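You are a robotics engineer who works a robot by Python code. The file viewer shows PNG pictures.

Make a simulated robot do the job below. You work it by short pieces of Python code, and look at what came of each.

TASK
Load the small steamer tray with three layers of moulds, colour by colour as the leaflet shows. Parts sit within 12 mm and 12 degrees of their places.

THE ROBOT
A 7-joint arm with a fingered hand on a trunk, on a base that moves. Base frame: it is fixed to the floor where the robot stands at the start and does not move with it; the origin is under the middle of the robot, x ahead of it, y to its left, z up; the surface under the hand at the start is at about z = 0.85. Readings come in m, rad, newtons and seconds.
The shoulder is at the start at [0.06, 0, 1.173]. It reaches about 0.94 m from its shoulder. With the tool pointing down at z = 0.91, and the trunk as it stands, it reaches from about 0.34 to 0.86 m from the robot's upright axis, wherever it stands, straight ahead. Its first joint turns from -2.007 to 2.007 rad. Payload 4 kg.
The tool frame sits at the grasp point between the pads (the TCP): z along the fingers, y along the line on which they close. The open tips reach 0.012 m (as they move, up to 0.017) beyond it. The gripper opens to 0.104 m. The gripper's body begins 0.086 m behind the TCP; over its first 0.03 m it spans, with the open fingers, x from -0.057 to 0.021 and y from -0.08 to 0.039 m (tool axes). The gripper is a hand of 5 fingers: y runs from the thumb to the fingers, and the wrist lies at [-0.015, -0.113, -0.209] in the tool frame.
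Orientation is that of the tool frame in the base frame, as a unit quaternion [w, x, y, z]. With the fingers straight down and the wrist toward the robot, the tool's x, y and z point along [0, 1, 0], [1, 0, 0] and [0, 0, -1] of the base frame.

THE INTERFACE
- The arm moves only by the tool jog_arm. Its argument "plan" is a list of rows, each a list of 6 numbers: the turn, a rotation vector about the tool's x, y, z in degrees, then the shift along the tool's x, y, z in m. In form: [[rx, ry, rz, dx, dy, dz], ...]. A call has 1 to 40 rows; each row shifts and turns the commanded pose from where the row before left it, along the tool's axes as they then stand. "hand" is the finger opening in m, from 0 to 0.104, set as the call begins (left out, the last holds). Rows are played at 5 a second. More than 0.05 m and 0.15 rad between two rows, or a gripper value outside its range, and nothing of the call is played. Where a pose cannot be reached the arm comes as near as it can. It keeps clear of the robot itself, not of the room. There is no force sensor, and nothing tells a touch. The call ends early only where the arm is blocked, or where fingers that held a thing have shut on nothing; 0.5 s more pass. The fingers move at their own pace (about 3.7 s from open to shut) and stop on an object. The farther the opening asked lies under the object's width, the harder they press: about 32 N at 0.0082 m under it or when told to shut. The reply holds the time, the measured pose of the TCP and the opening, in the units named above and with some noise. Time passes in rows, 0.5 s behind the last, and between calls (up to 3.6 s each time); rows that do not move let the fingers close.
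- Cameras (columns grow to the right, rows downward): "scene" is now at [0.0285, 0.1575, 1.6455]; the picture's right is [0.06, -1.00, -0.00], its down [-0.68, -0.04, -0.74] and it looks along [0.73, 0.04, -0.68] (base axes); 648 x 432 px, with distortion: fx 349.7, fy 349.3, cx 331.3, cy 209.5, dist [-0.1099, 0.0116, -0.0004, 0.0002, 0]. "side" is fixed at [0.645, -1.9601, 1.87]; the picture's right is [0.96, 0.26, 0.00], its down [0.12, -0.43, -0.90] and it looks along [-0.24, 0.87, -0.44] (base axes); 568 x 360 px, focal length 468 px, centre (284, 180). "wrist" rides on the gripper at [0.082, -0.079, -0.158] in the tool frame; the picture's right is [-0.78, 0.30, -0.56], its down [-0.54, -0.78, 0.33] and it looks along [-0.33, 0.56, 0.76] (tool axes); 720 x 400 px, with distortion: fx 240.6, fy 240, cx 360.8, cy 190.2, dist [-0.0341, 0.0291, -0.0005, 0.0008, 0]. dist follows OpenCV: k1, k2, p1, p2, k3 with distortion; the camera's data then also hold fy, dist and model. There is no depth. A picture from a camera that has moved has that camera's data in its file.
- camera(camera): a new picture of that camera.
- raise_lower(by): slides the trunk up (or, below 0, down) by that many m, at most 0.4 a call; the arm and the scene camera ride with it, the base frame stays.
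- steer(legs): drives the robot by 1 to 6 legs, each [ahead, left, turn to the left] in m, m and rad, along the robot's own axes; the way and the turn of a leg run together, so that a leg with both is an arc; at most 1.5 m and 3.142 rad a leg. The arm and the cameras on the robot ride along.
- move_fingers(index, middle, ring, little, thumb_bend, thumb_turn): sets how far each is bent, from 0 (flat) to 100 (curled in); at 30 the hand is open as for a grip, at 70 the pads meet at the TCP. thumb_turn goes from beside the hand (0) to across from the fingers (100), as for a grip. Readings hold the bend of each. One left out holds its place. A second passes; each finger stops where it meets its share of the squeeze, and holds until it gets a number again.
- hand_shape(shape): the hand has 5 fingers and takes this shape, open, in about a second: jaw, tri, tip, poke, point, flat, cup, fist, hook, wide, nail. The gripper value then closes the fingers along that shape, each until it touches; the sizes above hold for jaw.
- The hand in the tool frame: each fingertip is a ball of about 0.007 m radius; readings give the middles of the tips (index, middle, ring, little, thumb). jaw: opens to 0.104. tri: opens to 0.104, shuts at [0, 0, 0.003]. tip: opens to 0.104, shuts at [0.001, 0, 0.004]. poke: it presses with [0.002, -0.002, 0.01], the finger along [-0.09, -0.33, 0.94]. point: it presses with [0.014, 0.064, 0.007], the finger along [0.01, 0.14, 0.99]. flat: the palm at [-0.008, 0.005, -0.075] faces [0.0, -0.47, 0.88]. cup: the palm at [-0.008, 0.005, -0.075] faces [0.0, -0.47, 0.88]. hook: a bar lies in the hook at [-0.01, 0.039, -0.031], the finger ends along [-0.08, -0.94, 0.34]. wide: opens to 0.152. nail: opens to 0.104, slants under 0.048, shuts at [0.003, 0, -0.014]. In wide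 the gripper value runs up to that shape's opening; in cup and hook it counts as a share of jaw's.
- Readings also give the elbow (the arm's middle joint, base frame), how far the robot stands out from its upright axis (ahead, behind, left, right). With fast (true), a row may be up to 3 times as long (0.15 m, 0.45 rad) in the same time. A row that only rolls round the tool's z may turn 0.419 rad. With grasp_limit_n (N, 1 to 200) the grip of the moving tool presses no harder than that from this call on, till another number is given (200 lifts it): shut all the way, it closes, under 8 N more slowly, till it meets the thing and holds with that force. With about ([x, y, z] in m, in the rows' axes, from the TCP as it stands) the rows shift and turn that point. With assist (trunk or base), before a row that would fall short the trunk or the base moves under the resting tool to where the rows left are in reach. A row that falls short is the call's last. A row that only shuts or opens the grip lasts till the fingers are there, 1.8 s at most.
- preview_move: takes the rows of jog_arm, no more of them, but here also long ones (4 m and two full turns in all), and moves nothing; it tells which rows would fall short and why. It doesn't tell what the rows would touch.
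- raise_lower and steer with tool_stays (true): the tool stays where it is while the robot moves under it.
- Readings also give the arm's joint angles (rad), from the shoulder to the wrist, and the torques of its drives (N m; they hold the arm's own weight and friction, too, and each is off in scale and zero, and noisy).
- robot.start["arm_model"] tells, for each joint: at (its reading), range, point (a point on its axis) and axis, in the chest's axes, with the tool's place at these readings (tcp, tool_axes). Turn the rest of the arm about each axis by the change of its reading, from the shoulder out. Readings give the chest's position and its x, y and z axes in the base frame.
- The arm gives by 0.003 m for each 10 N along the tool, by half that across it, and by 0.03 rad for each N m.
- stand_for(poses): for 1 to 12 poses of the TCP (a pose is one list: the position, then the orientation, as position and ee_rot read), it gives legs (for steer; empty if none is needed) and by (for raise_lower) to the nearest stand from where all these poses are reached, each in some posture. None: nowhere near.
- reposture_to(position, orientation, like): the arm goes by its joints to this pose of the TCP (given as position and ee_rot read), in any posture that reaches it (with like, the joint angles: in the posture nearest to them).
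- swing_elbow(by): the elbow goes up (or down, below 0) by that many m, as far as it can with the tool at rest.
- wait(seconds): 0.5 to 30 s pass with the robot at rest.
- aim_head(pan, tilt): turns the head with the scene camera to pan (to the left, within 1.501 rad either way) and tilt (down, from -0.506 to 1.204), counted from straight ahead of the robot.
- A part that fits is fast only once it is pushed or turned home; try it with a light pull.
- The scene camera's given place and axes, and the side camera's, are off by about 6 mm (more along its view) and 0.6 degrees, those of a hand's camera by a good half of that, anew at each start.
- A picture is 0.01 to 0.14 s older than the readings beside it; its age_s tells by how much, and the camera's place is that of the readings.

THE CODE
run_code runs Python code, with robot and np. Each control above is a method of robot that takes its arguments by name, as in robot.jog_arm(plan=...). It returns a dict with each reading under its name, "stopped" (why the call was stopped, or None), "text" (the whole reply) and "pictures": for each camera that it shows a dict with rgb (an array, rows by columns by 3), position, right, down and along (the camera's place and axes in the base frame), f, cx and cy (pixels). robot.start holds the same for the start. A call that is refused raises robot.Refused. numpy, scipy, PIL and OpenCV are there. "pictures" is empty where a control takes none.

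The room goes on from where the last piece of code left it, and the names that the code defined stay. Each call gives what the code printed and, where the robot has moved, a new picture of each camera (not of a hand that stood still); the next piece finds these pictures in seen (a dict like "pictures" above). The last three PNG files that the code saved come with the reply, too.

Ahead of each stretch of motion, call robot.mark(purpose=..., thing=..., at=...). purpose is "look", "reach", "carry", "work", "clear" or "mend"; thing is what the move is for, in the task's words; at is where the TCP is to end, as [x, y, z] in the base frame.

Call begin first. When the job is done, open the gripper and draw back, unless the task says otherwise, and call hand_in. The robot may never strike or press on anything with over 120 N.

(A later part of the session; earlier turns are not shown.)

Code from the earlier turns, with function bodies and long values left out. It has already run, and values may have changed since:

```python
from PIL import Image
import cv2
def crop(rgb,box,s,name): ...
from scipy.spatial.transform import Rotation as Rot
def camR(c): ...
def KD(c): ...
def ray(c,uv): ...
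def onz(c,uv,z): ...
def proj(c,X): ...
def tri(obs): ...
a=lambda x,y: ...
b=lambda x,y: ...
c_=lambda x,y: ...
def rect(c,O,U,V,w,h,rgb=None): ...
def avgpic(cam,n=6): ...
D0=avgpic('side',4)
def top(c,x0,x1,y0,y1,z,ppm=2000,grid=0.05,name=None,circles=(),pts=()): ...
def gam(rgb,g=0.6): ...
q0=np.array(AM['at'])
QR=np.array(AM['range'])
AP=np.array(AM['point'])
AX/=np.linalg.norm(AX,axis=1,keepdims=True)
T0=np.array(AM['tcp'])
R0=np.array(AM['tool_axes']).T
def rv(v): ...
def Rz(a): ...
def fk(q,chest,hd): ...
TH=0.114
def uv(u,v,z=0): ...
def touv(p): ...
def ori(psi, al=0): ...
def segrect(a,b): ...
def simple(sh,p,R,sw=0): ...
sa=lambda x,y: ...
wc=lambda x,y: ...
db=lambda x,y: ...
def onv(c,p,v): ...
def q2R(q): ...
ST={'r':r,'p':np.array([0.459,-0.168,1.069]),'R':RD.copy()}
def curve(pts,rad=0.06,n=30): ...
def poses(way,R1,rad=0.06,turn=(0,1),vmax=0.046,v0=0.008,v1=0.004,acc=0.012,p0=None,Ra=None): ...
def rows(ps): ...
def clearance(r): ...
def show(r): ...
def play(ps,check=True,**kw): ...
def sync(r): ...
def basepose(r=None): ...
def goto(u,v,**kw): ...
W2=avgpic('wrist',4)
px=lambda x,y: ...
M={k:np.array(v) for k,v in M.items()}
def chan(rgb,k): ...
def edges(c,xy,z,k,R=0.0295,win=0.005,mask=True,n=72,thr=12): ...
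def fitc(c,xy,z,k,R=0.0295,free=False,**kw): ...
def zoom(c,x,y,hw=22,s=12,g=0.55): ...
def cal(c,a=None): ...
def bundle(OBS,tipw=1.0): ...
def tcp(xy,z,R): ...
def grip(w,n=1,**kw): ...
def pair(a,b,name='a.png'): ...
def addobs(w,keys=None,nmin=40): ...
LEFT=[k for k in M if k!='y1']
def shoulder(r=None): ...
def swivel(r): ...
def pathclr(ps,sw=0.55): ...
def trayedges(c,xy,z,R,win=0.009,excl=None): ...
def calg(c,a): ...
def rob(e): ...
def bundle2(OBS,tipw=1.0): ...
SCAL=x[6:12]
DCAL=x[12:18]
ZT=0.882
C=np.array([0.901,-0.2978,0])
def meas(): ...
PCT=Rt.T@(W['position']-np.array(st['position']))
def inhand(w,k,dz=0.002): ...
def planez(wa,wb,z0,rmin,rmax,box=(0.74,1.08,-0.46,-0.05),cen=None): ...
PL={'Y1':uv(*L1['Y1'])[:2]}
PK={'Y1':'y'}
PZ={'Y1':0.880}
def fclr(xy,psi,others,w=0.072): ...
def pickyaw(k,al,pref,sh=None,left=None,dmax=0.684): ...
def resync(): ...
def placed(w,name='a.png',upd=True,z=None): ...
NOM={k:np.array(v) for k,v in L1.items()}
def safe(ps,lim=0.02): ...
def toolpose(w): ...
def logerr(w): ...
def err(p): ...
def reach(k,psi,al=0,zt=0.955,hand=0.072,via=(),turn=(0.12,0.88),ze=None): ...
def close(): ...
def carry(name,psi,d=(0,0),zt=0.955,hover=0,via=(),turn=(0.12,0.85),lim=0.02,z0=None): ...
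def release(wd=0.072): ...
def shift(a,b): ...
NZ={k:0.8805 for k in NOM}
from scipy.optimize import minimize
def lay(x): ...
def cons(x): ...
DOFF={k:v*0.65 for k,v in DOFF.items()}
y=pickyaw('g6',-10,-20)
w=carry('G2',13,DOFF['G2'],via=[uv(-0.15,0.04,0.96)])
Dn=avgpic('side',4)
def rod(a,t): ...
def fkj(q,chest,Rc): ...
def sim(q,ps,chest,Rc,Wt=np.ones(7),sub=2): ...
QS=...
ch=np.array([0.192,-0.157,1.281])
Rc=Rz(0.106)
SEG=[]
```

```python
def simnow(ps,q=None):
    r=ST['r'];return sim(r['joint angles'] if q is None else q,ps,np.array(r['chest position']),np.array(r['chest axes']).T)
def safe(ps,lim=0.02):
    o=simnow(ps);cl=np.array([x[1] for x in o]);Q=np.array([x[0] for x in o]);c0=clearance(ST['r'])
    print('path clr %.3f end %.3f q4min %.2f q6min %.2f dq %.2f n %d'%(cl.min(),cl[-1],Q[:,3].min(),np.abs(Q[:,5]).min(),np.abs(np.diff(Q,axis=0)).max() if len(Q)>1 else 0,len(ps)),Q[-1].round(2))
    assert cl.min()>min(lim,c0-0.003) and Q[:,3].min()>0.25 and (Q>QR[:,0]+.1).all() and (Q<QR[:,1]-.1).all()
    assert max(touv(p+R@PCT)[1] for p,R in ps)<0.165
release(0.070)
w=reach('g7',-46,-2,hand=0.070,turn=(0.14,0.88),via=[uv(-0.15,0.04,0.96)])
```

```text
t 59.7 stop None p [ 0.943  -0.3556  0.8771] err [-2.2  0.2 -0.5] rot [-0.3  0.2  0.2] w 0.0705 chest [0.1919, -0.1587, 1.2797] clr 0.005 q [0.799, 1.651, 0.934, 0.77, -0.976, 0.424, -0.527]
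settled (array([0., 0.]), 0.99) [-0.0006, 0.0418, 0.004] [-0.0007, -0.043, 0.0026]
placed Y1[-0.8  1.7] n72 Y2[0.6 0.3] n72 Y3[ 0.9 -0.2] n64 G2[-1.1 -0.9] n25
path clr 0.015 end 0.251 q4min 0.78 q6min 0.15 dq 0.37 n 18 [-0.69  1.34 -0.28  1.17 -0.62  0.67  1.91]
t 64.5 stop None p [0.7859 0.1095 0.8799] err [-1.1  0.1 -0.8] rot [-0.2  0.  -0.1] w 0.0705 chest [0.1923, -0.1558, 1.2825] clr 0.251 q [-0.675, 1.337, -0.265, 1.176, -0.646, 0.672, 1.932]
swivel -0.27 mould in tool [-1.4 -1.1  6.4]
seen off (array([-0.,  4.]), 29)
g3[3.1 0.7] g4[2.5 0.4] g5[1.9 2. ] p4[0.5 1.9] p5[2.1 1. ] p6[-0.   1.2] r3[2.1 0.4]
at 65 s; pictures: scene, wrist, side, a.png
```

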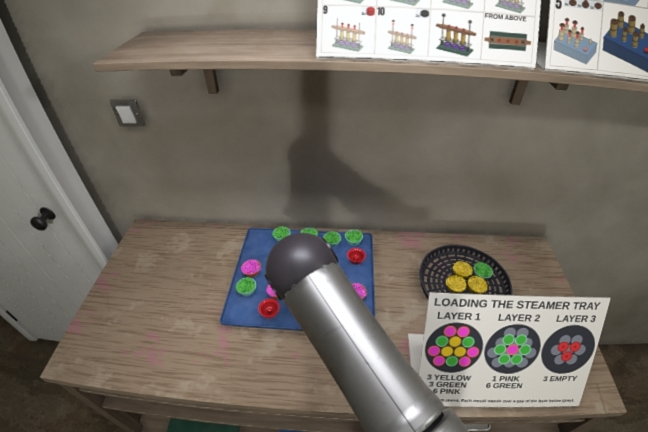

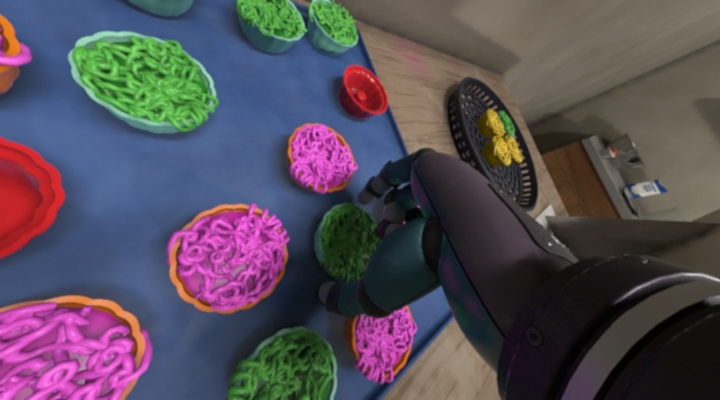

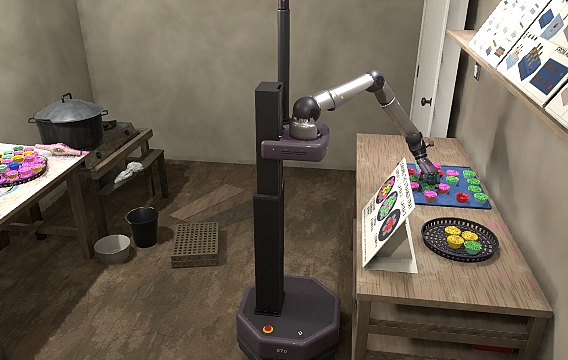

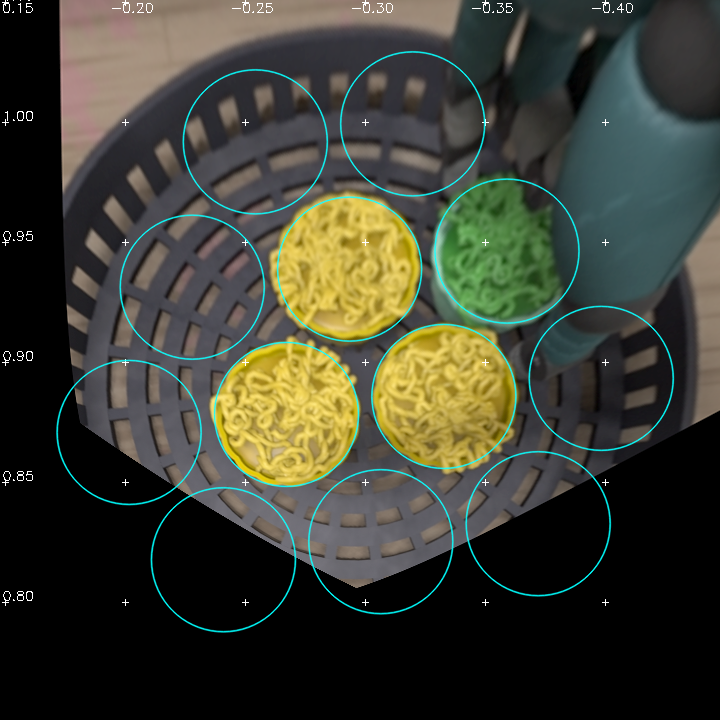

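```python
for k in M: M[k]=M[k]+[0.0004,0.0005]
def close():
    k=ST['k'];r=grip(0.0,grasp_limit_n=5);w,p,R=meas();ST['wg']=w
    assert 0.044<r['gripper_width']<0.06
    pm=0.5*(ST['p']+err(ST['p']))+0.25*p+0.25*toolpose(ST['w0'])[0]
    sh,q=shift(ST['w0'],w);c=cal(w);c['position']=c['position']+pm-p;X=np.r_[M[k],ZT]
    if q>0.55: X=onz(c,proj(c,X)+sh,ZT)
    ST['off']=R.T@(X-pm);ST['off'][1]=0.5*ST['off'][1]-0.0003
    print('shift',sh,q,'off',np.round(ST['off']*1000,1),r['fingertips'][0],r['fingertips'][4])
    if k in LEFT: LEFT.remove(k)
close();w=carry('G1',-46,DOFF['G1']);placed(w)
```

```text
t 66.2 stop None p [0.7859 0.1095 0.8799] err [-1.1  0.1 -0.8] rot [-0.1  0.1 -0.2] w 0.05 chest [0.1923, -0.1558, 1.2825] clr 0.251 q [-0.675, 1.337, -0.265, 1.176, -0.646, 0.672, 1.932]
shift [ 0.75 -1.75] 0.85 off [-0.8  0.1 -1.1] [0.0002, 0.0309, 0.0046] [0.0001, -0.0345, 0.0031]
finger room 0.0039 gap [0.0039 0.0049 0.0538]
path clr 0.072 end 0.072 q4min 0.96 q6min 0.40 dq 0.10 n 17 [ 0.04  1.42 -0.21  0.96 -0.72  0.4   1.39]
t 70.3 stop None p [ 0.9316 -0.228   0.8786] err [-0.8  0.3 -0.5] rot [-0.1  0.1 -0.2] w 0.0498 chest [0.1914, -0.1573, 1.2806] clr 0.072 q [0.024, 1.407, -0.22, 0.979, -0.7, 0.393, 1.386]
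swivel -0.22 slip (array([0.25, 0.  ]), 0.79) mould off target [-0.3 -0.6  2.3]
placed Y2[ 3.8 -2.3] n28
at 70 s; pictures: scene, wrist, side, a.png
```

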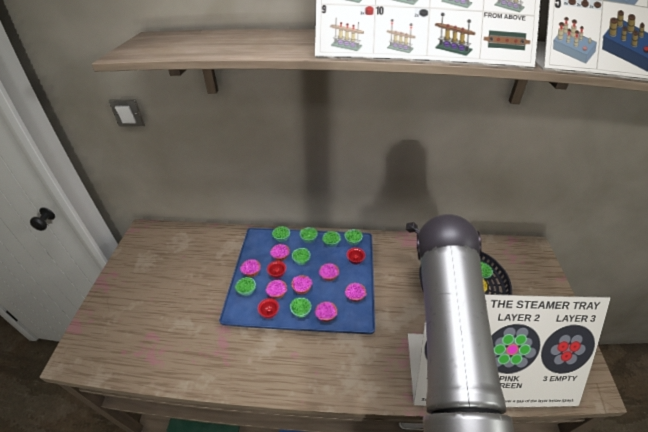

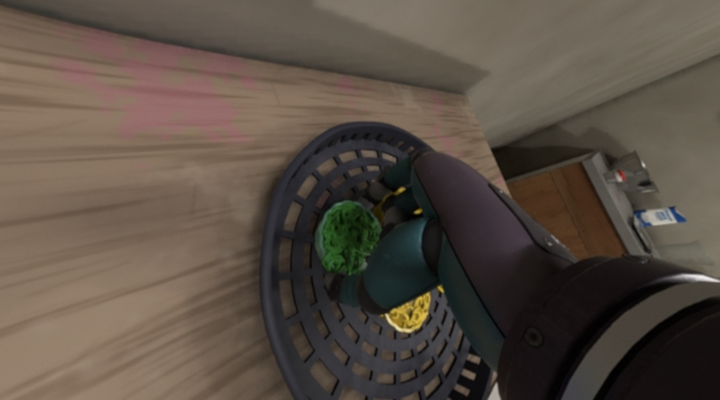

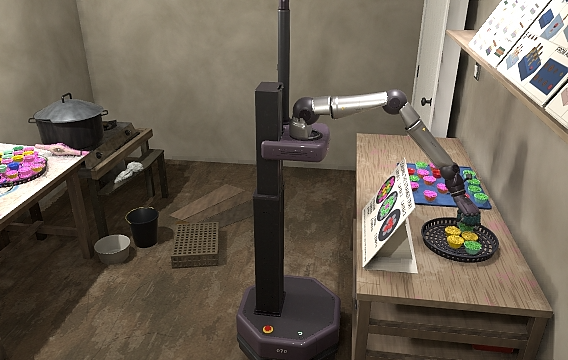

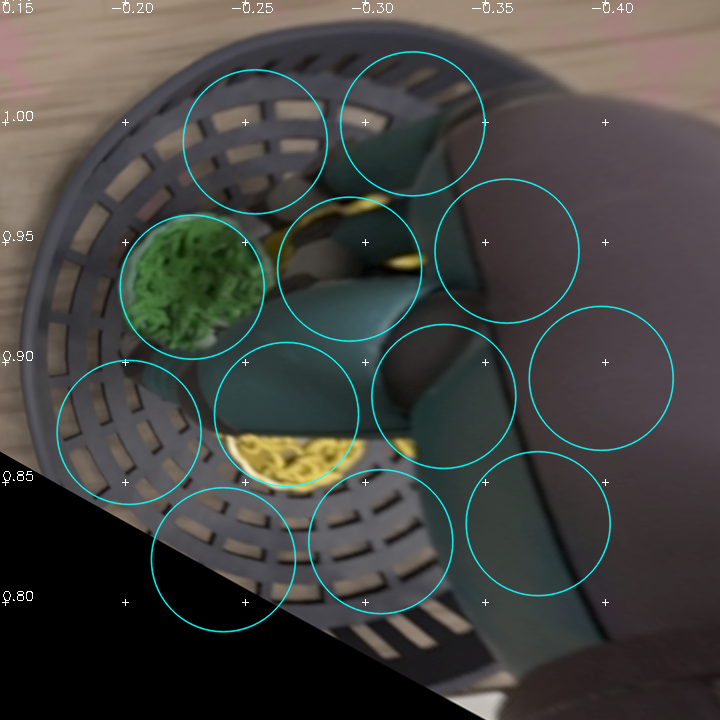

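```python
release(0.069)
y=pickyaw('g8',-2,-95);print(y)
w=reach('g8',y[0],-2,hand=0.069)
def headcheck(name='b.png',z=0.8805):
    sc=calg(avgpic('scene',6),SCAL);out=[]
    for k in PL:
        if abs(PZ[k]-z)<0.01:
            f=fitc(sc,PL[k],PZ[k],PK[k],R=0.0305)
            if f is not None: out.append('%s%s'%(k,np.round((touv(f[0])-NOM[k])*1000,1)))
    print('head',' '.join(out));sd=calg(avgpic('side',3),DCAL)
    if name: Image.fromarray(np.hstack([top(c,C[0]-.15,C[0]+.15,C[1]-.15,C[1]+.15,z,ppm=1700,circles=[(*uv(*NOM[k])[:2],0.03) for k in NOM if abs(NZ[k]-z)<0.01]+[(C[0],C[1],0.1434)]) for c in (sc,sd)])).save(name)
headcheck()
```

```text
t 71.8 stop None p [ 0.9306 -0.2291  0.8787] err [-1.8 -0.8 -0.4] rot [-0.1  0.1 -0.2] w 0.0695 chest [0.1913, -0.1573, 1.2806] clr 0.072 q [0.023, 1.408, -0.22, 0.976, -0.7, 0.393, 1.386]
settled (array([0., 0.]), 0.93) [-0.0001, 0.0415, 0.0037] [-0.0003, -0.0431, 0.0024]
placed Y2[ 1.7 -1.5] n27 G1[-2.6 -0.9] n28
(-56, np.float64(0.0101), np.float64(0.593), 69)
path clr 0.080 end 0.319 q4min 0.99 q6min 0.40 dq 0.11 n 17 [-0.83  1.35 -0.24  1.12 -0.52  0.89  2.1 ]
t 75.9 stop None p [0.7165 0.1755 0.8774] err [-0.9  0.8 -2.8] rot [-0.3 -0.2  0.1] w 0.0695 chest [0.1909, -0.1555, 1.2822] clr 0.319 q [-0.831, 1.361, -0.239, 1.114, -0.52, 0.897, 2.101]
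swivel -0.24 mould in tool [-0.7 -0.6  3.7]
seen off (array([-0.1,  2.8]), 27)
g5[-0.3 -0.8] p3[-0.4 -0.4] p4[-0.5 -0.3] p5[ 0.1 -0.3] p7[-0.1 -0.1] r1[-0.4  0. ] r2[-0.9 -0.2] r3[-1.3  0.5]
head Y1[-1.8  0.7] Y2[-1.  -0.3] Y3[-0.1  0. ] G2[-2.2 -1.3] G1[-1.3 -0.5]
at 76 s; pictures: scene, wrist, side, a.png, b.png
```

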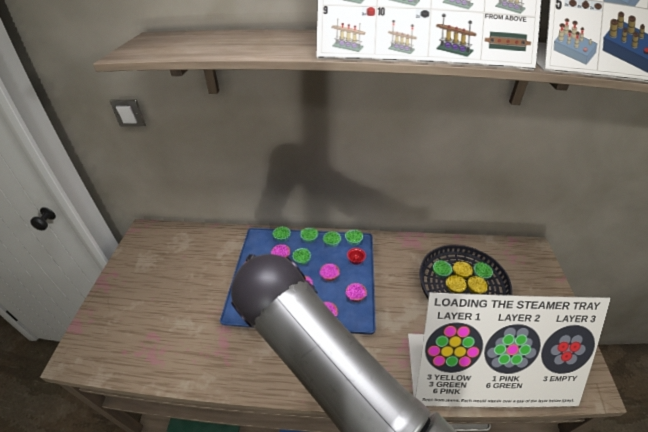

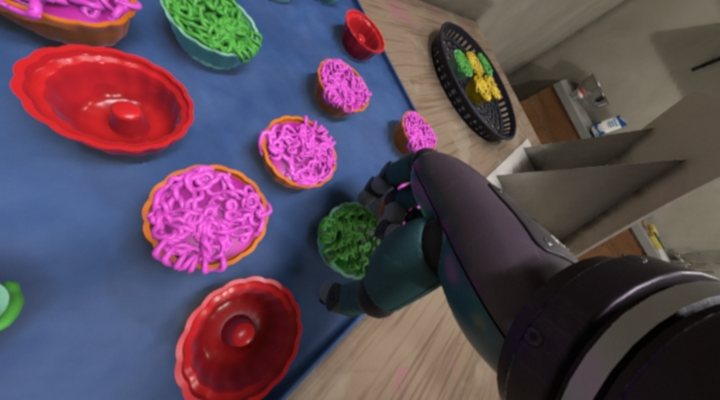

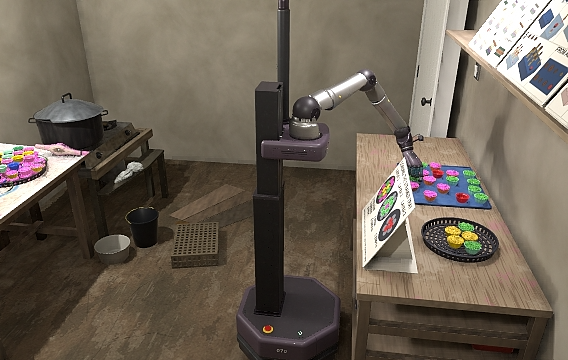

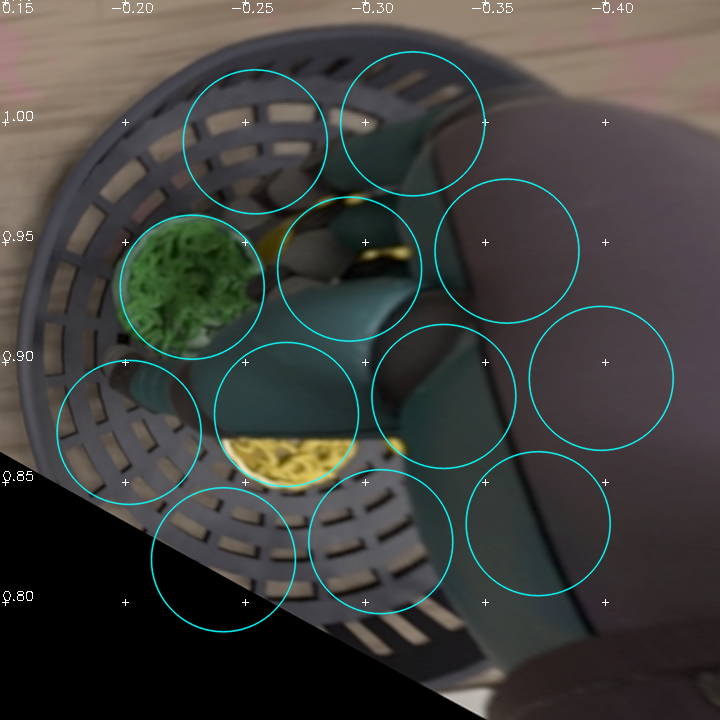

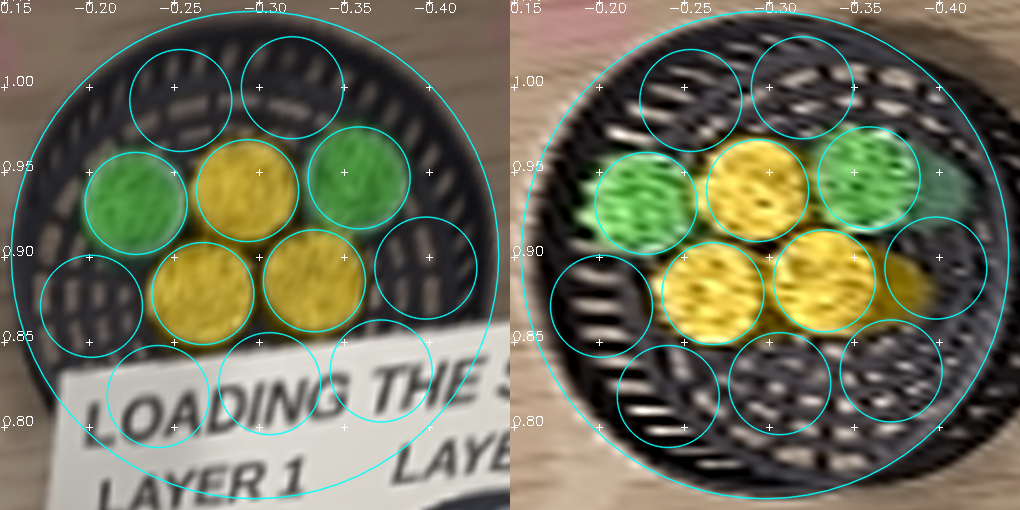

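```python
close();w=carry('G3',-92,DOFF['G3'],via=[uv(-0.2,-0.06,0.957)]);placed(w)
```

```text
t 77.5 stop None p [0.7166 0.1753 0.8772] err [-0.8  0.6 -3. ] rot [-0.3 -0.2  0.1] w 0.0482 chest [0.1909, -0.1554, 1.2822] clr 0.320 q [-0.831, 1.361, -0.239, 1.114, -0.52, 0.895, 2.101]
shift [0.5 0. ] 0.92 off [-1.2 -0.5 -3.1] [-0.0007, 0.0303, 0.0036] [0.0001, -0.0338, 0.0027]
finger room 0.0166 gap [0.0047 0.005  0.0545]
path clr 0.058 end 0.058 q4min 1.10 q6min 0.72 dq 0.08 n 19 [-0.01  1.39 -0.38  1.1  -0.42  0.72  1.86]
t 81.9 stop None p [ 0.8271 -0.306   0.8771] err [-1.9 -0.   0.4] rot [-0.3 -0.2 -0.1] w 0.0488 chest [0.1933, -0.1578, 1.2827] clr 0.057 q [-0.023, 1.386, -0.382, 1.115, -0.426, 0.714, 1.876]
swivel -0.38 slip (array([-0.25, -0.75]), 0.35) mould off target [-0.   1.9  0. ]
placed Y1[-0.7  0.2] n72 Y2[ 0.5 -1. ] n72 Y3[ 0.4 -1.2] n71 G2[-1.1 -2. ] n72 G1[-0.9 -0.1] n54
at 82 s; pictures: scene, wrist, side, a.png
```

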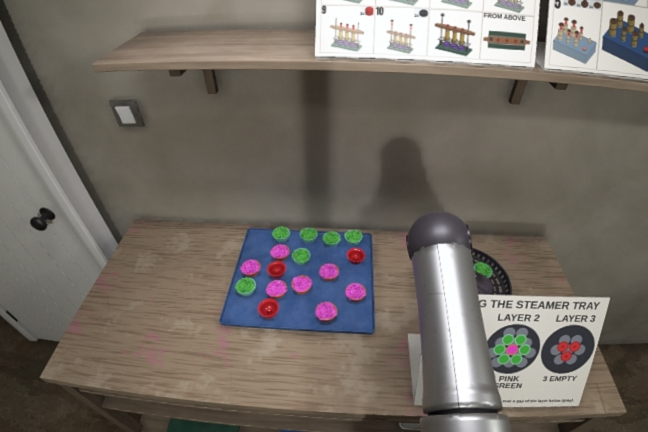

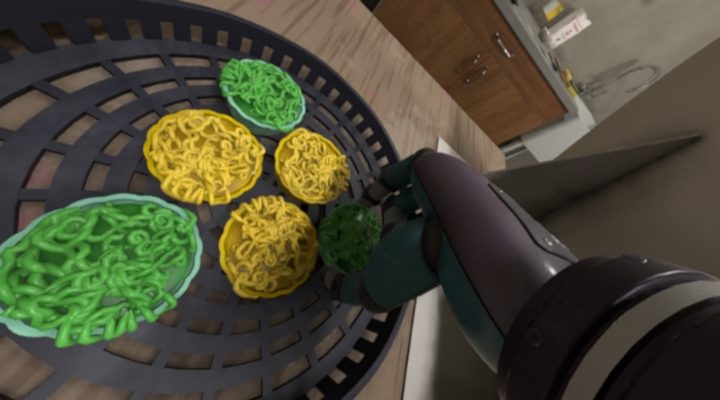

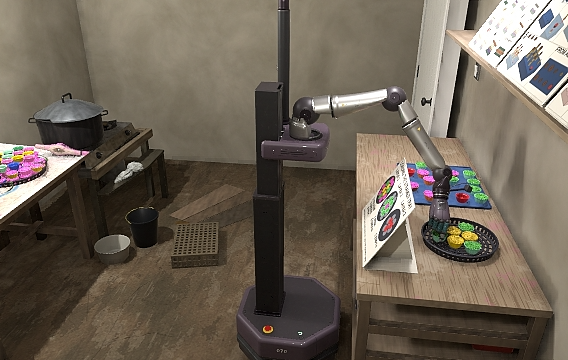

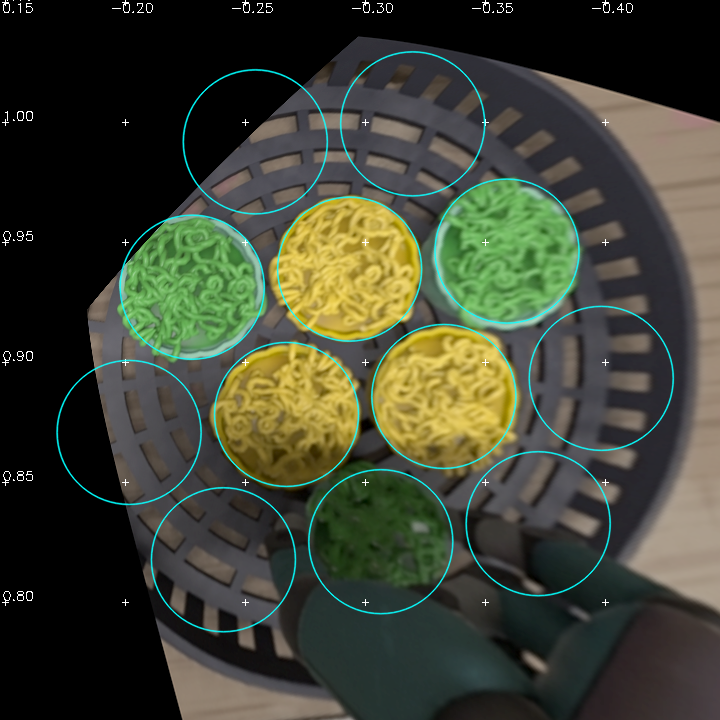

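```python
release(0.072)
c=cal(W2);p,R=toolpose(W2);o=R.T@(c['position']-p)
for n,q,x_ in (('mid DIP',(383,229),-0.002),('mid PIP',(390.5,195),-0.001),('idx DIP',(371.5,179),0.007),('idx PIP',(386,165.5),0.009)):
    d=R.T@ray(c,q)[0];print(n,o+d*(x_-o[0])/d[0])
for al in (15,10,0,-10,-15):
    print(al,{k:pickyaw(k,al,-70) for k in ('p2','p3','p4','p5','p6','p7')})
```

```text
t 83.3 stop None p [ 0.8269 -0.3057  0.8767] err [-2.1  0.3  0. ] rot [-0.3 -0.2 -0.1] w 0.0726 chest [0.1933, -0.1578, 1.2827] clr 0.057 q [-0.023, 1.386, -0.382, 1.117, -0.426, 0.714, 1.876]
settled (array([ 0.5 , -0.25]), 0.76) [-0.0006, 0.0432, 0.0044] [-0.0001, -0.0436, 0.0026]
placed Y1[-0.6  0.3] n72 Y2[ 0.5 -0.9] n72 Y3[ 0.5 -1.1] n71 G2[-1. -2.] n72 G1[-0.9 -0. ] n54 G3[-4.9  2.4] n24
mid DIP [-0.002   0.0013 -0.0343]
mid PIP [-0.001   0.0306 -0.0327]
idx DIP [ 0.007   0.0522 -0.0089]
idx PIP [ 0.009   0.0551 -0.0296]
15 {'p2': (28, np.float64(-0.0023), np.float64(0.682), 23), 'p3': (50, np.float64(0.0108), np.float64(0.614), 20), 'p4': (-34, np.float64(0.0103), np.float64(0.566), 45), 'p5': (-70, np.float64(0.0135), np.float64(0.63), 63), 'p6': (-70, np.float64(0.0296), np.float64(0.519), 63), 'p7': (-70, np.float64(0.0296), np.float64(0.539), 59)}
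10 {'p2': (30, np.float64(-0.001), np.float64(0.683), 24), 'p3': (56, np.float64(0.0153), np.float64(0.615), 20), 'p4': (-34, np.float64(0.0103), np.float64(0.58), 48), 'p5': (-70, np.float64(0.0135), np.float64(0.645), 66), 'p6': (-70, np.float64(0.0296), np.float64(0.533), 64), 'p7': (-70, np.float64(0.0296), np.float64(0.553), 60)}
0 {'p2': (32, np.float64(0.0004), np.float64(0.684), 27), 'p3': (68, np.float64(0.011), np.float64(0.61), 19), 'p4': (-34, np.float64(0.0103), np.float64(0.61), 56), 'p5': (-70, np.float64(0.0135), np.float64(0.679), 76), 'p6': (-70, np.float64(0.0296), np.float64(0.564), 69), 'p7': (-70, np.float64(0.0296), np.float64(0.586), 66)}
-10 {'p2': (44, np.float64(0.0093), np.float64(0.683), 26), 'p3': (48, np.float64(0.0093), np.float64(0.576), 14), 'p4': (-34, np.float64(0.0103), np.float64(0.644), 65), 'p5': (-52, np.float64(0.0115), np.float64(0.68), 74), 'p6': (-70, np.float64(0.0296), np.float64(0.598), 76), 'p7': (-70, np.float64(0.0296), np.float64(0.621), 75)}
-15 {'p2': (44, np.float64(0.0093), np.float64(0.681), 27), 'p3': (48, np.float64(0.0093), np.float64(0.572), 19), 'p4': (-34, np.float64(0.0103), np.float64(0.661), 70), 'p5': (-44, np.float64(0.0132), np.float64(0.683), 74), 'p6': (-70, np.float64(0.0296), np.float64(0.616), 81), 'p7': (-70, np.float64(0.0296), np.float64(0.64), 79)}
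at 83 s; pictures: scene, wrist, side, a.png
```

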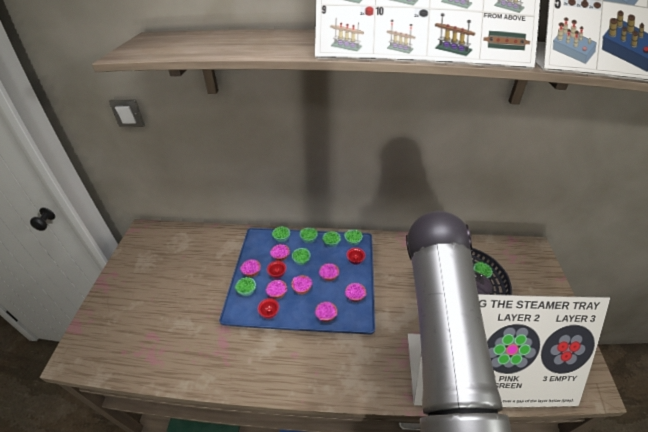

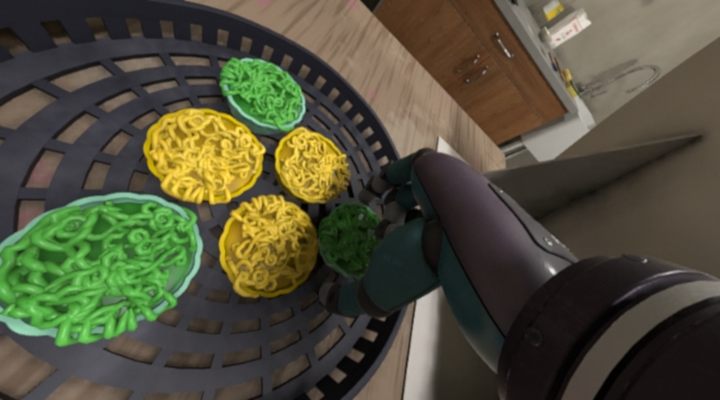

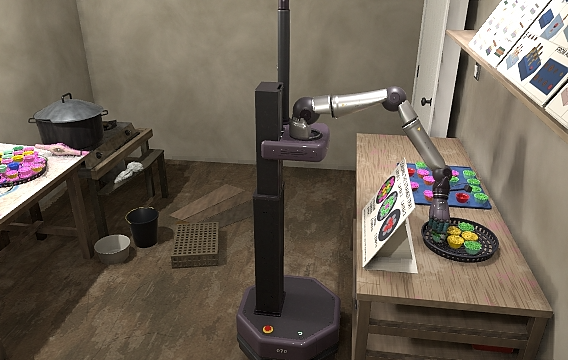

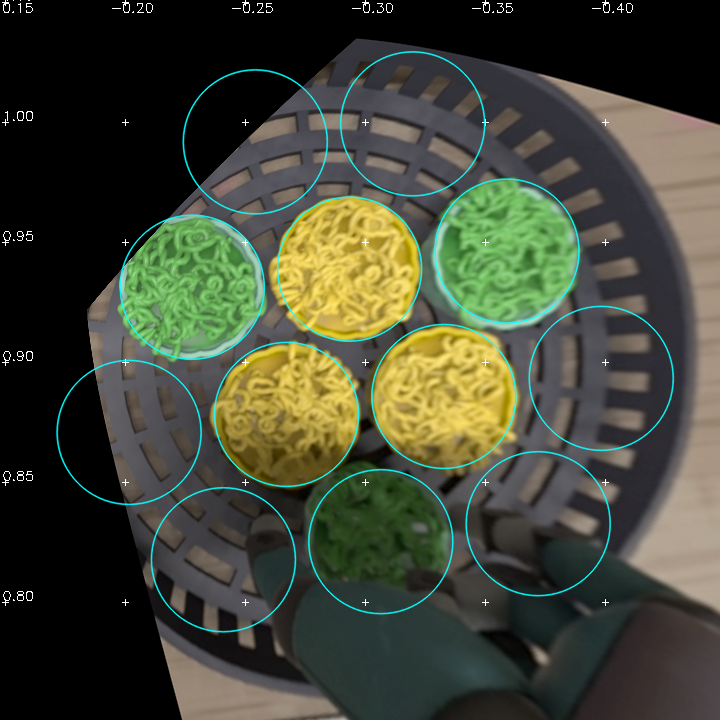

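```python
def wallclr(X,psi,w=0.066):
    d=np.array([np.cos(np.radians(psi)+TH),np.sin(np.radians(psi)+TH)])*(w/2+0.0075)
    return min(0.136-np.linalg.norm(X[:2]+d-C[:2])-0.007,0.136-np.linalg.norm(X[:2]-d-C[:2])-0.0085)
def trial(name,psi,al,d=(0,0),others=None):
    X=uv(*(NOM[name]+np.array(d)/1000),NZ[name]-0.003);R1=ori(psi,al)
    ps=poses([ST['p']+[0,0,.08],X+[0,0,.08],X],R1,turn=(.1,.85));o=simnow(ps);q=o[-1][0]
    oth=[PL[j] for j in PL if abs(PZ[j]-NZ[name])<0.01]+[uv(*(NOM[j]+DOFF.get(j,np.zeros(2))/1000)) for j in others or []]
    print(name,psi,al,'clr %.3f d %.3f fing %.4f wall %.4f'%(o[-1][1],simple(shoulder(),X,R1)[0],fclr(X,psi,oth,0.064),wallclr(X,psi,0.064)),q.round(2))
DOFF['P3']=np.array([-0.3,2.3]);DOFF['P4']=np.array([0.8,1.5]);DOFF['P2']=np.array([2.5,-0.3])
for ps_,al in [(-78,15),(-78,18),(-82,20)]: trial('P2',ps_,al,DOFF['P2'])
for ps_,al in [(-62,8),(-64,10)]: trial('P1',ps_,al,DOFF['P1'],['P2'])
for ps_,al in [(-36,-15),(-38,-20),(-38,-25)]: trial('P4',ps_,al,DOFF['P4'])
for ps_,al in [(-57,-15),(-57,-20)]: trial('P6',ps_,al,DOFF['P6'],['P4'])
for ps_,al in [(-140,15),(-143,18),(-145,20),(25,0)]: trial('P3',ps_,al,DOFF['P3'])
for ps_,al in [(-122,0),(-123,5)]: trial('P5',ps_,al,DOFF['P5'],['P3'])
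```

```text
P2 -78 15 clr 0.044 d 0.684 fing 0.0093 wall 0.0020 [ 0.18  1.67 -0.29  0.43 -0.43  0.65  1.66]
P2 -78 18 clr 0.047 d 0.677 fing 0.0093 wall 0.0020 [ 0.17  1.64 -0.31  0.52 -0.44  0.55  1.72]
P2 -82 20 clr 0.045 d 0.676 fing 0.0121 wall 0.0039 [ 0.15  1.65 -0.35  0.52 -0.43  0.56  1.83]
P1 -62 8 clr 0.063 d 0.671 fing 0.0005 wall 0.0143 [ 0.1   1.59 -0.21  0.58 -0.51  0.58  1.45]
P1 -64 10 clr 0.063 d 0.669 fing 0.0010 wall 0.0156 [ 0.09  1.58 -0.23  0.6  -0.5   0.55  1.52]
P4 -36 -15 clr 0.048 d 0.619 fing 0.0131 wall 0.0051 [ 0.27  1.42 -0.23  0.98 -0.79  0.28  1.01]
P4 -38 -20 clr 0.052 d 0.627 fing 0.0117 wall 0.0041 [ 0.22  1.46 -0.27  0.92 -0.78  0.39  1.03]
P4 -38 -25 clr 0.052 d 0.634 fing 0.0117 wall 0.0041 [ 0.19  1.49 -0.3   0.88 -0.79  0.47  1.02]
P6 -57 -15 clr 0.041 d 0.583 fing 0.0007 wall 0.0150 [ 0.09  1.37 -0.38  1.18 -0.69  0.43  1.4 ]
P6 -57 -20 clr 0.047 d 0.595 fing 0.0007 wall 0.0150 [ 0.09  1.4  -0.36  1.11 -0.69  0.54  1.35]
P3 -140 15 clr 0.059 d 0.686 fing 0.0104 wall 0.0021 [-0.1   1.7  -0.43  0.4  -0.13  1.46  2.63]
P3 -143 18 clr 0.057 d 0.687 fing 0.0125 wall 0.0035 [-0.1   1.71 -0.45  0.38 -0.12  1.48  2.71]
P3 -145 20 clr 0.054 d 0.689 fing 0.0139 wall 0.0045 [-0.11  1.73 -0.47  0.35 -0.11  1.5   2.76]
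P3 25 0 clr 0.036 d 0.581 fing 0.0137 wall 0.0115 [ 0.37  1.32  0.05  1.19 -1.92 -0.43  1.25]
P5 -122 0 clr 0.073 d 0.630 fing -0.0001 wall 0.0129 [-0.08  1.46 -0.36  0.9  -0.21  1.14  2.22]
P5 -123 5 clr 0.070 d 0.617 fing 0.0005 wall 0.0135 [-0.12  1.44 -0.39  0.98 -0.21  1.05  2.32]
at 83 s; pictures: none, as the robot has not moved
```

```python
DOFF['P3']=np.array([-1.2,3.0]);DOFF['P4']=np.array([1.8,2.5]);DOFF['P2']=np.array([3.6,-0.5])
y=pickyaw('p5',18,-80);print(y)
w=reach('p5',y[0],18,via=[uv(-0.2,-0.04,0.957)],turn=(0.2,0.88));headcheck()
```

```text
(-80, np.float64(0.0177), np.float64(0.643), 68)
path clr 0.067 end 0.253 q4min 0.81 q6min 0.72 dq 0.10 n 16 [-0.67  1.53 -0.39  0.81 -0.41  0.91  2.41]
t 87.1 stop None p [0.8519 0.1178 0.8781] err [-2.2 -0.2 -1.5] rot [0.  0.2 0. ] w 0.0726 chest [0.1924, -0.1554, 1.281] clr 0.255 q [-0.672, 1.524, -0.4, 0.813, -0.389, 0.906, 2.4]
swivel -0.43 mould in tool [-0.2 -0.2  3.9]
seen off (array([ 0.8, -0.2]), 29)
g2[1.3 0.5] g3[ 1.2 -0.1] g4[ 1.4 -0.6] g5[0.5 0.6] r3[0.9 0. ]
head Y1[-1.6  1.1] Y2[-0.9  0.1] Y3[-0.3  0.1] G2[-2.3 -1.7] G1[-1.4 -0.6] G3[-3.4  1.5]
at 87 s; pictures: scene, wrist, side, b.png
```

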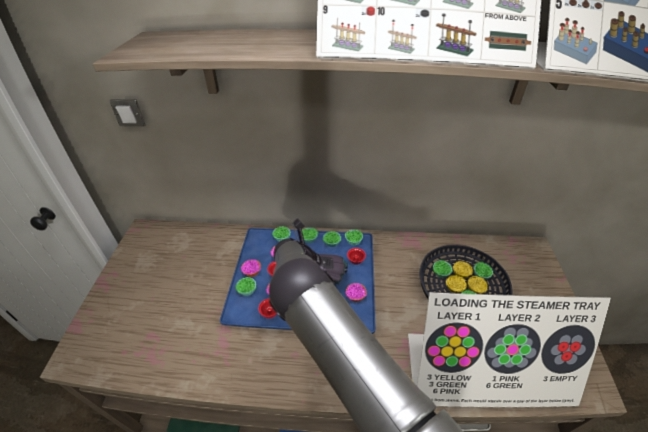

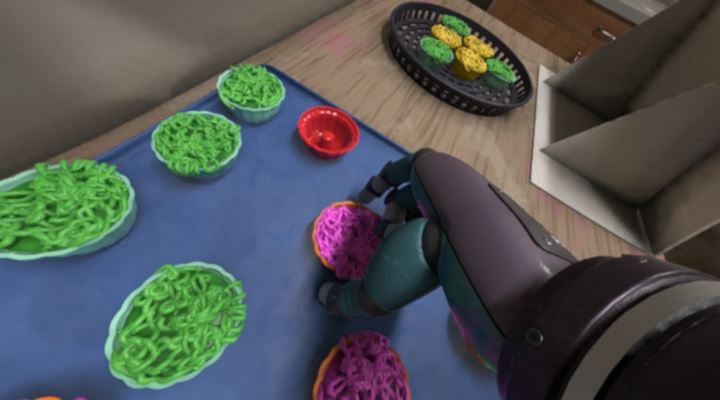

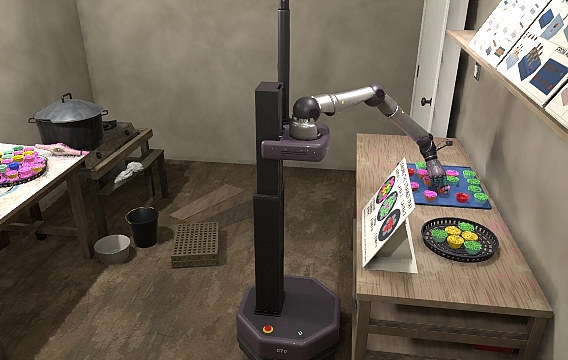

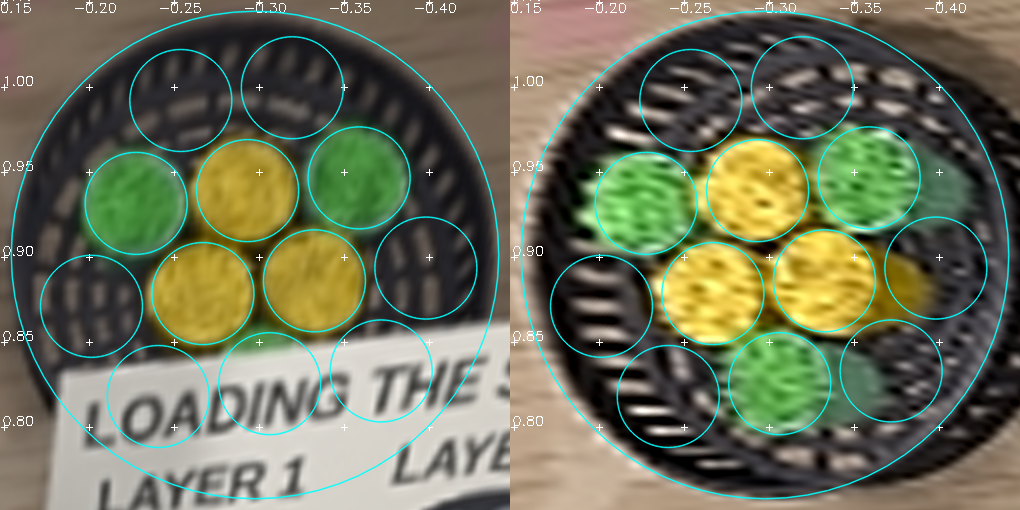

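```python
close();w=carry('P2',-83,DOFF['P2']);placed(w)
```

```text
t 88.9 stop None p [0.8518 0.1177 0.8779] err [-2.3 -0.3 -1.7] rot [0.  0.2 0. ] w 0.0492 chest [0.1924, -0.1554, 1.2809] clr 0.255 q [-0.672, 1.525, -0.4, 0.815, -0.389, 0.904, 2.4]
shift [-0.25 -0.75] 0.92 off [ 2.4 -0.2 -2.5] [-0.0001, 0.0313, 0.0036] [0.0003, -0.0335, 0.0027]
finger room 0.0124 gap [0.0051 0.0075 0.055 ]
path clr 0.040 end 0.040 q4min 0.44 q6min 0.58 dq 0.12 n 19 [ 0.17  1.68 -0.32  0.44 -0.43  0.65  1.79]
t 93.4 stop None p [ 0.9987 -0.3232  0.8758] err [-0.3 -0.1 -0.4] rot [-0.1 -0.1 -0.1] w 0.0488 chest [0.1922, -0.1583, 1.2808] clr 0.042 q [0.152, 1.665, -0.353, 0.466, -0.408, 0.637, 1.798]
swivel -0.35 slip (array([ 0. , -0.5]), 0.81) mould off target [ 0.3  0.3 -0.2]
placed Y1[-0.9 -0.2] n37
at 93 s; pictures: scene, wrist, side, a.png
```

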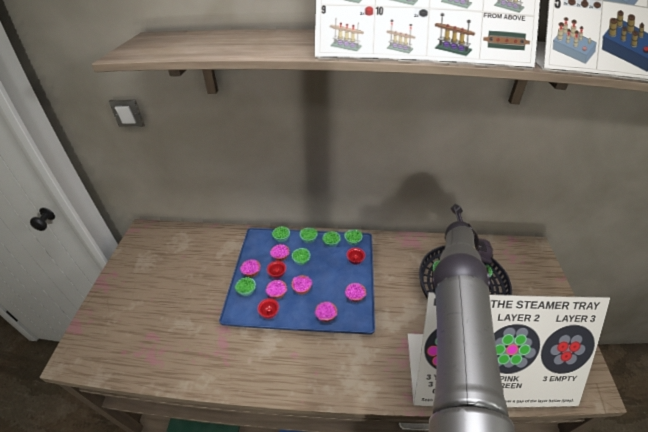

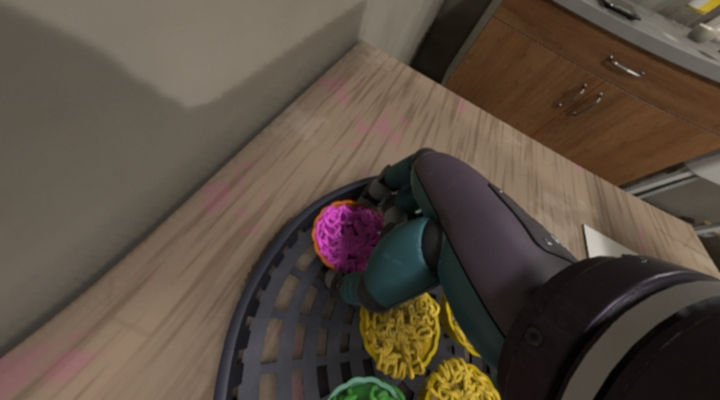

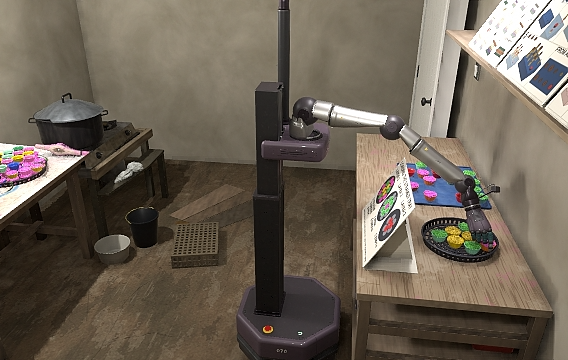

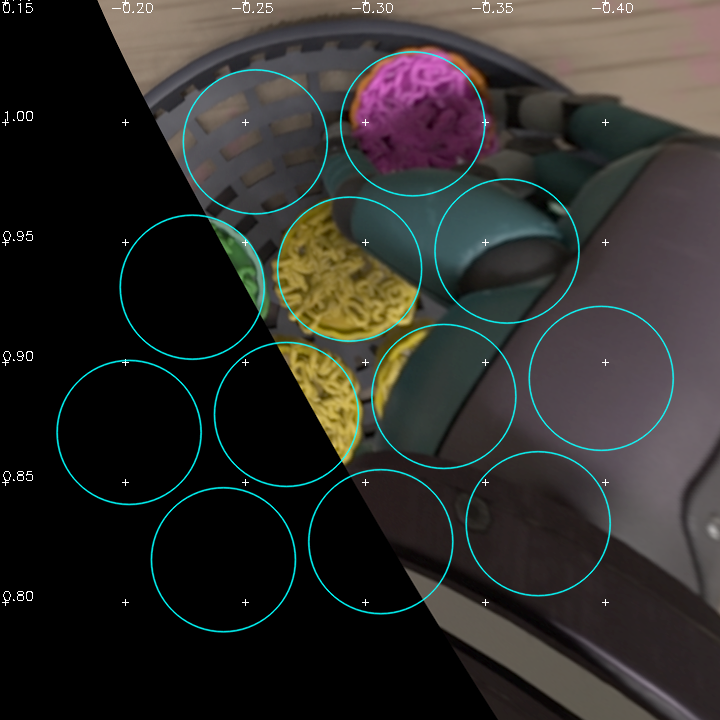

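```python
release(0.067)
w=reach('p7',-70,10,hand=0.067);headcheck()
def bestfit(name,psi0,w=0.063,dev=5.0,wall=True,dpsi=12):
    oth=[touv(PL[j])*1000 for j in PL if abs(PZ[j]-NZ[name])<0.01];N=NOM[name]*1000
    def cons(x):
        p=N+x[:2];a=np.radians(psi0+x[2]);d=np.array([-np.sin(a),np.cos(a)])*(w*500+7.5);out=[dev-np.linalg.norm(p-N*65/66),103-np.linalg.norm(p),dpsi-abs(x[2])]
        for o in oth: out+=[np.linalg.norm(p-o)-64,np.linalg.norm(p+d-o)-37.5-x[3],np.linalg.norm(p-d-o)-39-x[3]]
        return np.array(out)
    o=minimize(lambda x:-x[3]+0.02*(x[:2]**2).sum(),[.01,.01,.01,0],constraints=dict(type='ineq',fun=cons),method='SLSQP');print(name,o.x.round(1));return o.x[:2],psi0+o.x[2]
print({k:np.round((touv(PL[k])-NOM[k])*1000,1) for k in PL});bestfit('P1',-60)
```

```text
t 94.8 stop None p [ 0.9979 -0.3227  0.8755] err [-1.1  0.4 -0.7] rot [-0.1 -0.1 -0.1] w 0.0689 chest [0.1922, -0.1582, 1.2808] clr 0.042 q [0.15, 1.665, -0.353, 0.468, -0.408, 0.635, 1.799]
settled (array([0.25, 0.5 ]), 0.91) [0.0005, 0.0411, 0.0043] [-0.0002, -0.0417, 0.0027]
placed Y1[-1.   0.4] n35 P2[ 2.  -0.4] n29
path clr 0.053 end 0.199 q4min 0.49 q6min 0.49 dq 0.19 n 16 [-0.7   1.34 -0.45  1.32 -0.44  0.56  2.25]
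t 99.0 stop None p [0.7938 0.0291 0.8793] err [-2.3  1.1 -0.7] rot [-0.2 -0.2 -0.3] w 0.0689 chest [0.1919, -0.1564, 1.2815] clr 0.200 q [-0.679, 1.33, -0.417, 1.319, -0.503, 0.572, 2.292]
swivel -0.43 mould in tool [ 0.6 -1.1  5.4]
seen off (array([-0.2, -1.5]), 28)
g4[ 0.5 -1.7] r3[ 0.  -1.5]
head Y1[-1.8  1.1] Y2[-0.9  0.3] Y3[-0.3  0.1] G2[-2.4 -1.7] G1[-1.2 -0.4] G3[-3.6  2.7] P2[1.  0.5]
{'Y1': array([-0.6,  0.3]), 'Y2': array([ 0.5, -0.9]), 'Y3': array([ 0.5, -1.1]), 'G2': array([-1., -2.]), 'G1': array([-0.9, -0. ]), 'G3': array([-2.2,  1.6]), 'P2': array([ 2. , -0.9])}
P1 [-3.9  0.9 -5.4  3.2]
at 99 s; pictures: scene, wrist, side, a.png, b.png
```

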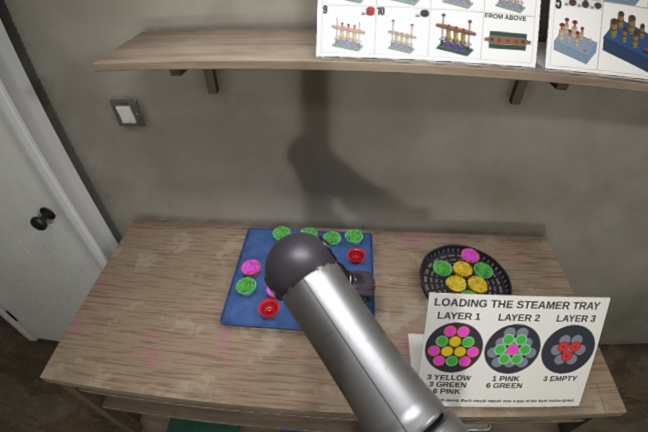

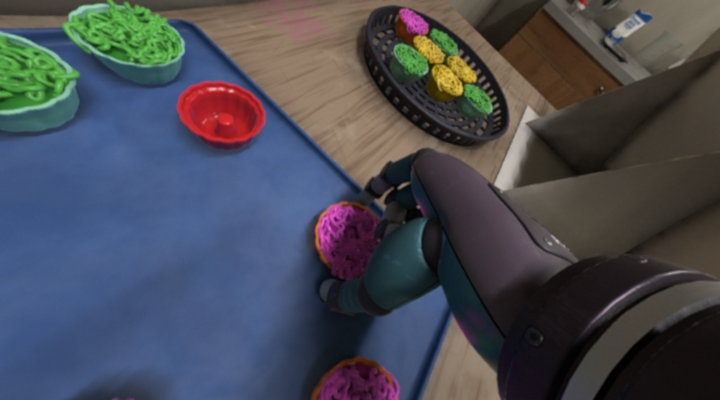

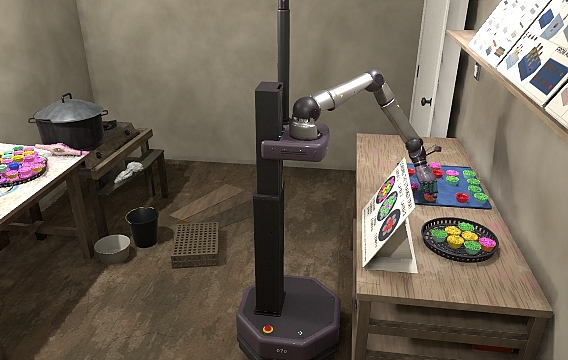

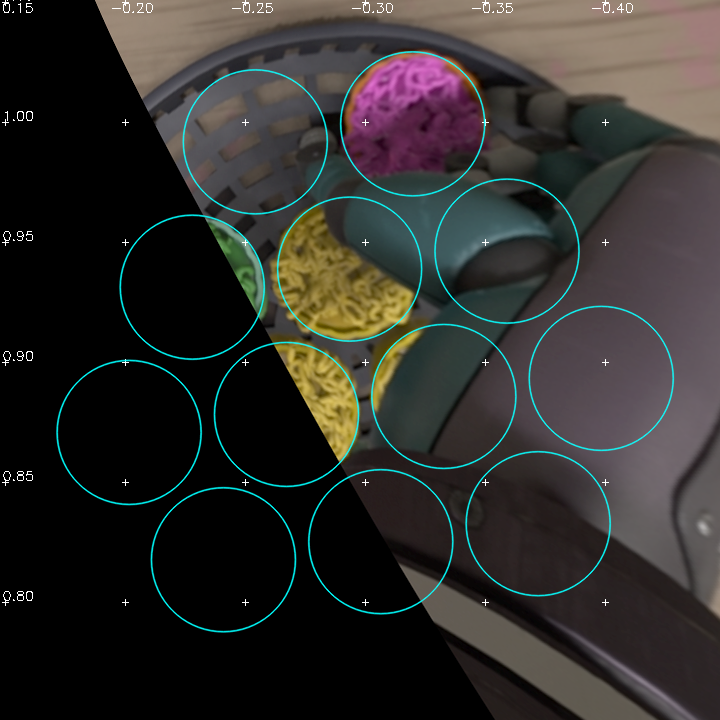

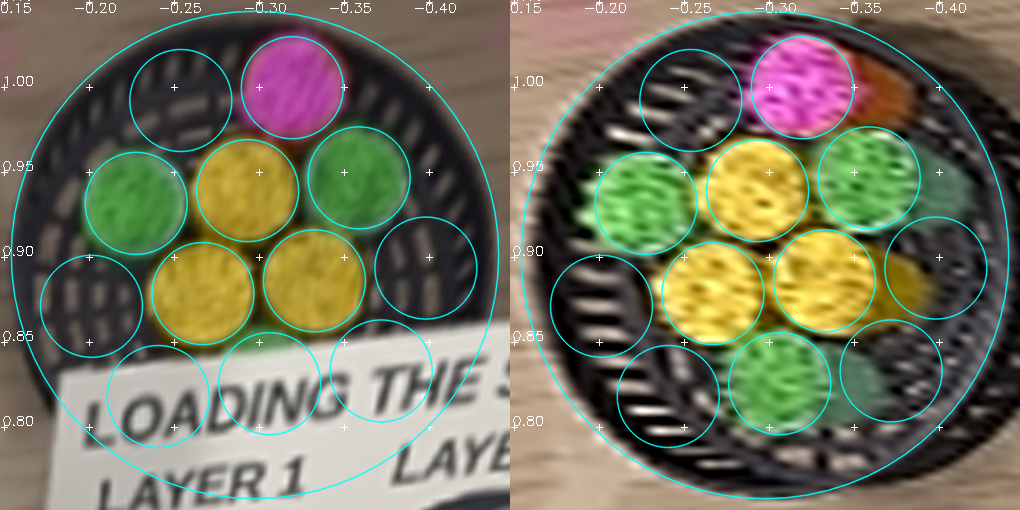

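```python
M['p7']+=[0,-0.0007]
close();w=carry('P1',-65,(-3.9,1.3));placed(w)
```

```text
t 100.7 stop None p [0.7944 0.0274 0.8797] err [-1.7 -0.6 -0.3] rot [-0.2 -0.2 -0.3] w 0.0502 chest [0.1919, -0.1564, 1.2815] clr 0.198 q [-0.677, 1.33, -0.417, 1.321, -0.503, 0.571, 2.292]
shift [-1.   1.5] 0.87 off [ 1.7 -1.2 -1.8] [0.0002, 0.0303, 0.0044] [0.0, -0.0345, 0.0028]
finger room -0.0008 gap [0.0057 0.0085 0.0119]
path clr 0.061 end 0.061 q4min 0.58 q6min 0.50 dq 0.14 n 16 [ 0.1   1.59 -0.2   0.58 -0.54  0.58  1.54]
t 105.2 stop None p [ 0.991  -0.251   0.8767] err [-2.2  0.2 -0.6] rot [-0.4 -0.  -0.1] w 0.0486 chest [0.1921, -0.1583, 1.2801] clr 0.060 q [0.082, 1.58, -0.241, 0.606, -0.506, 0.564, 1.546]
swivel -0.25 slip (array([2.25, 0.  ]), 0.62) mould off target [-1.5  0.5 -2.6]
placed Y2[ 1.3 -1.7] n22 G1[ 1.1 -0.1] n43
at 105 s; pictures: scene, wrist, side, a.png
```

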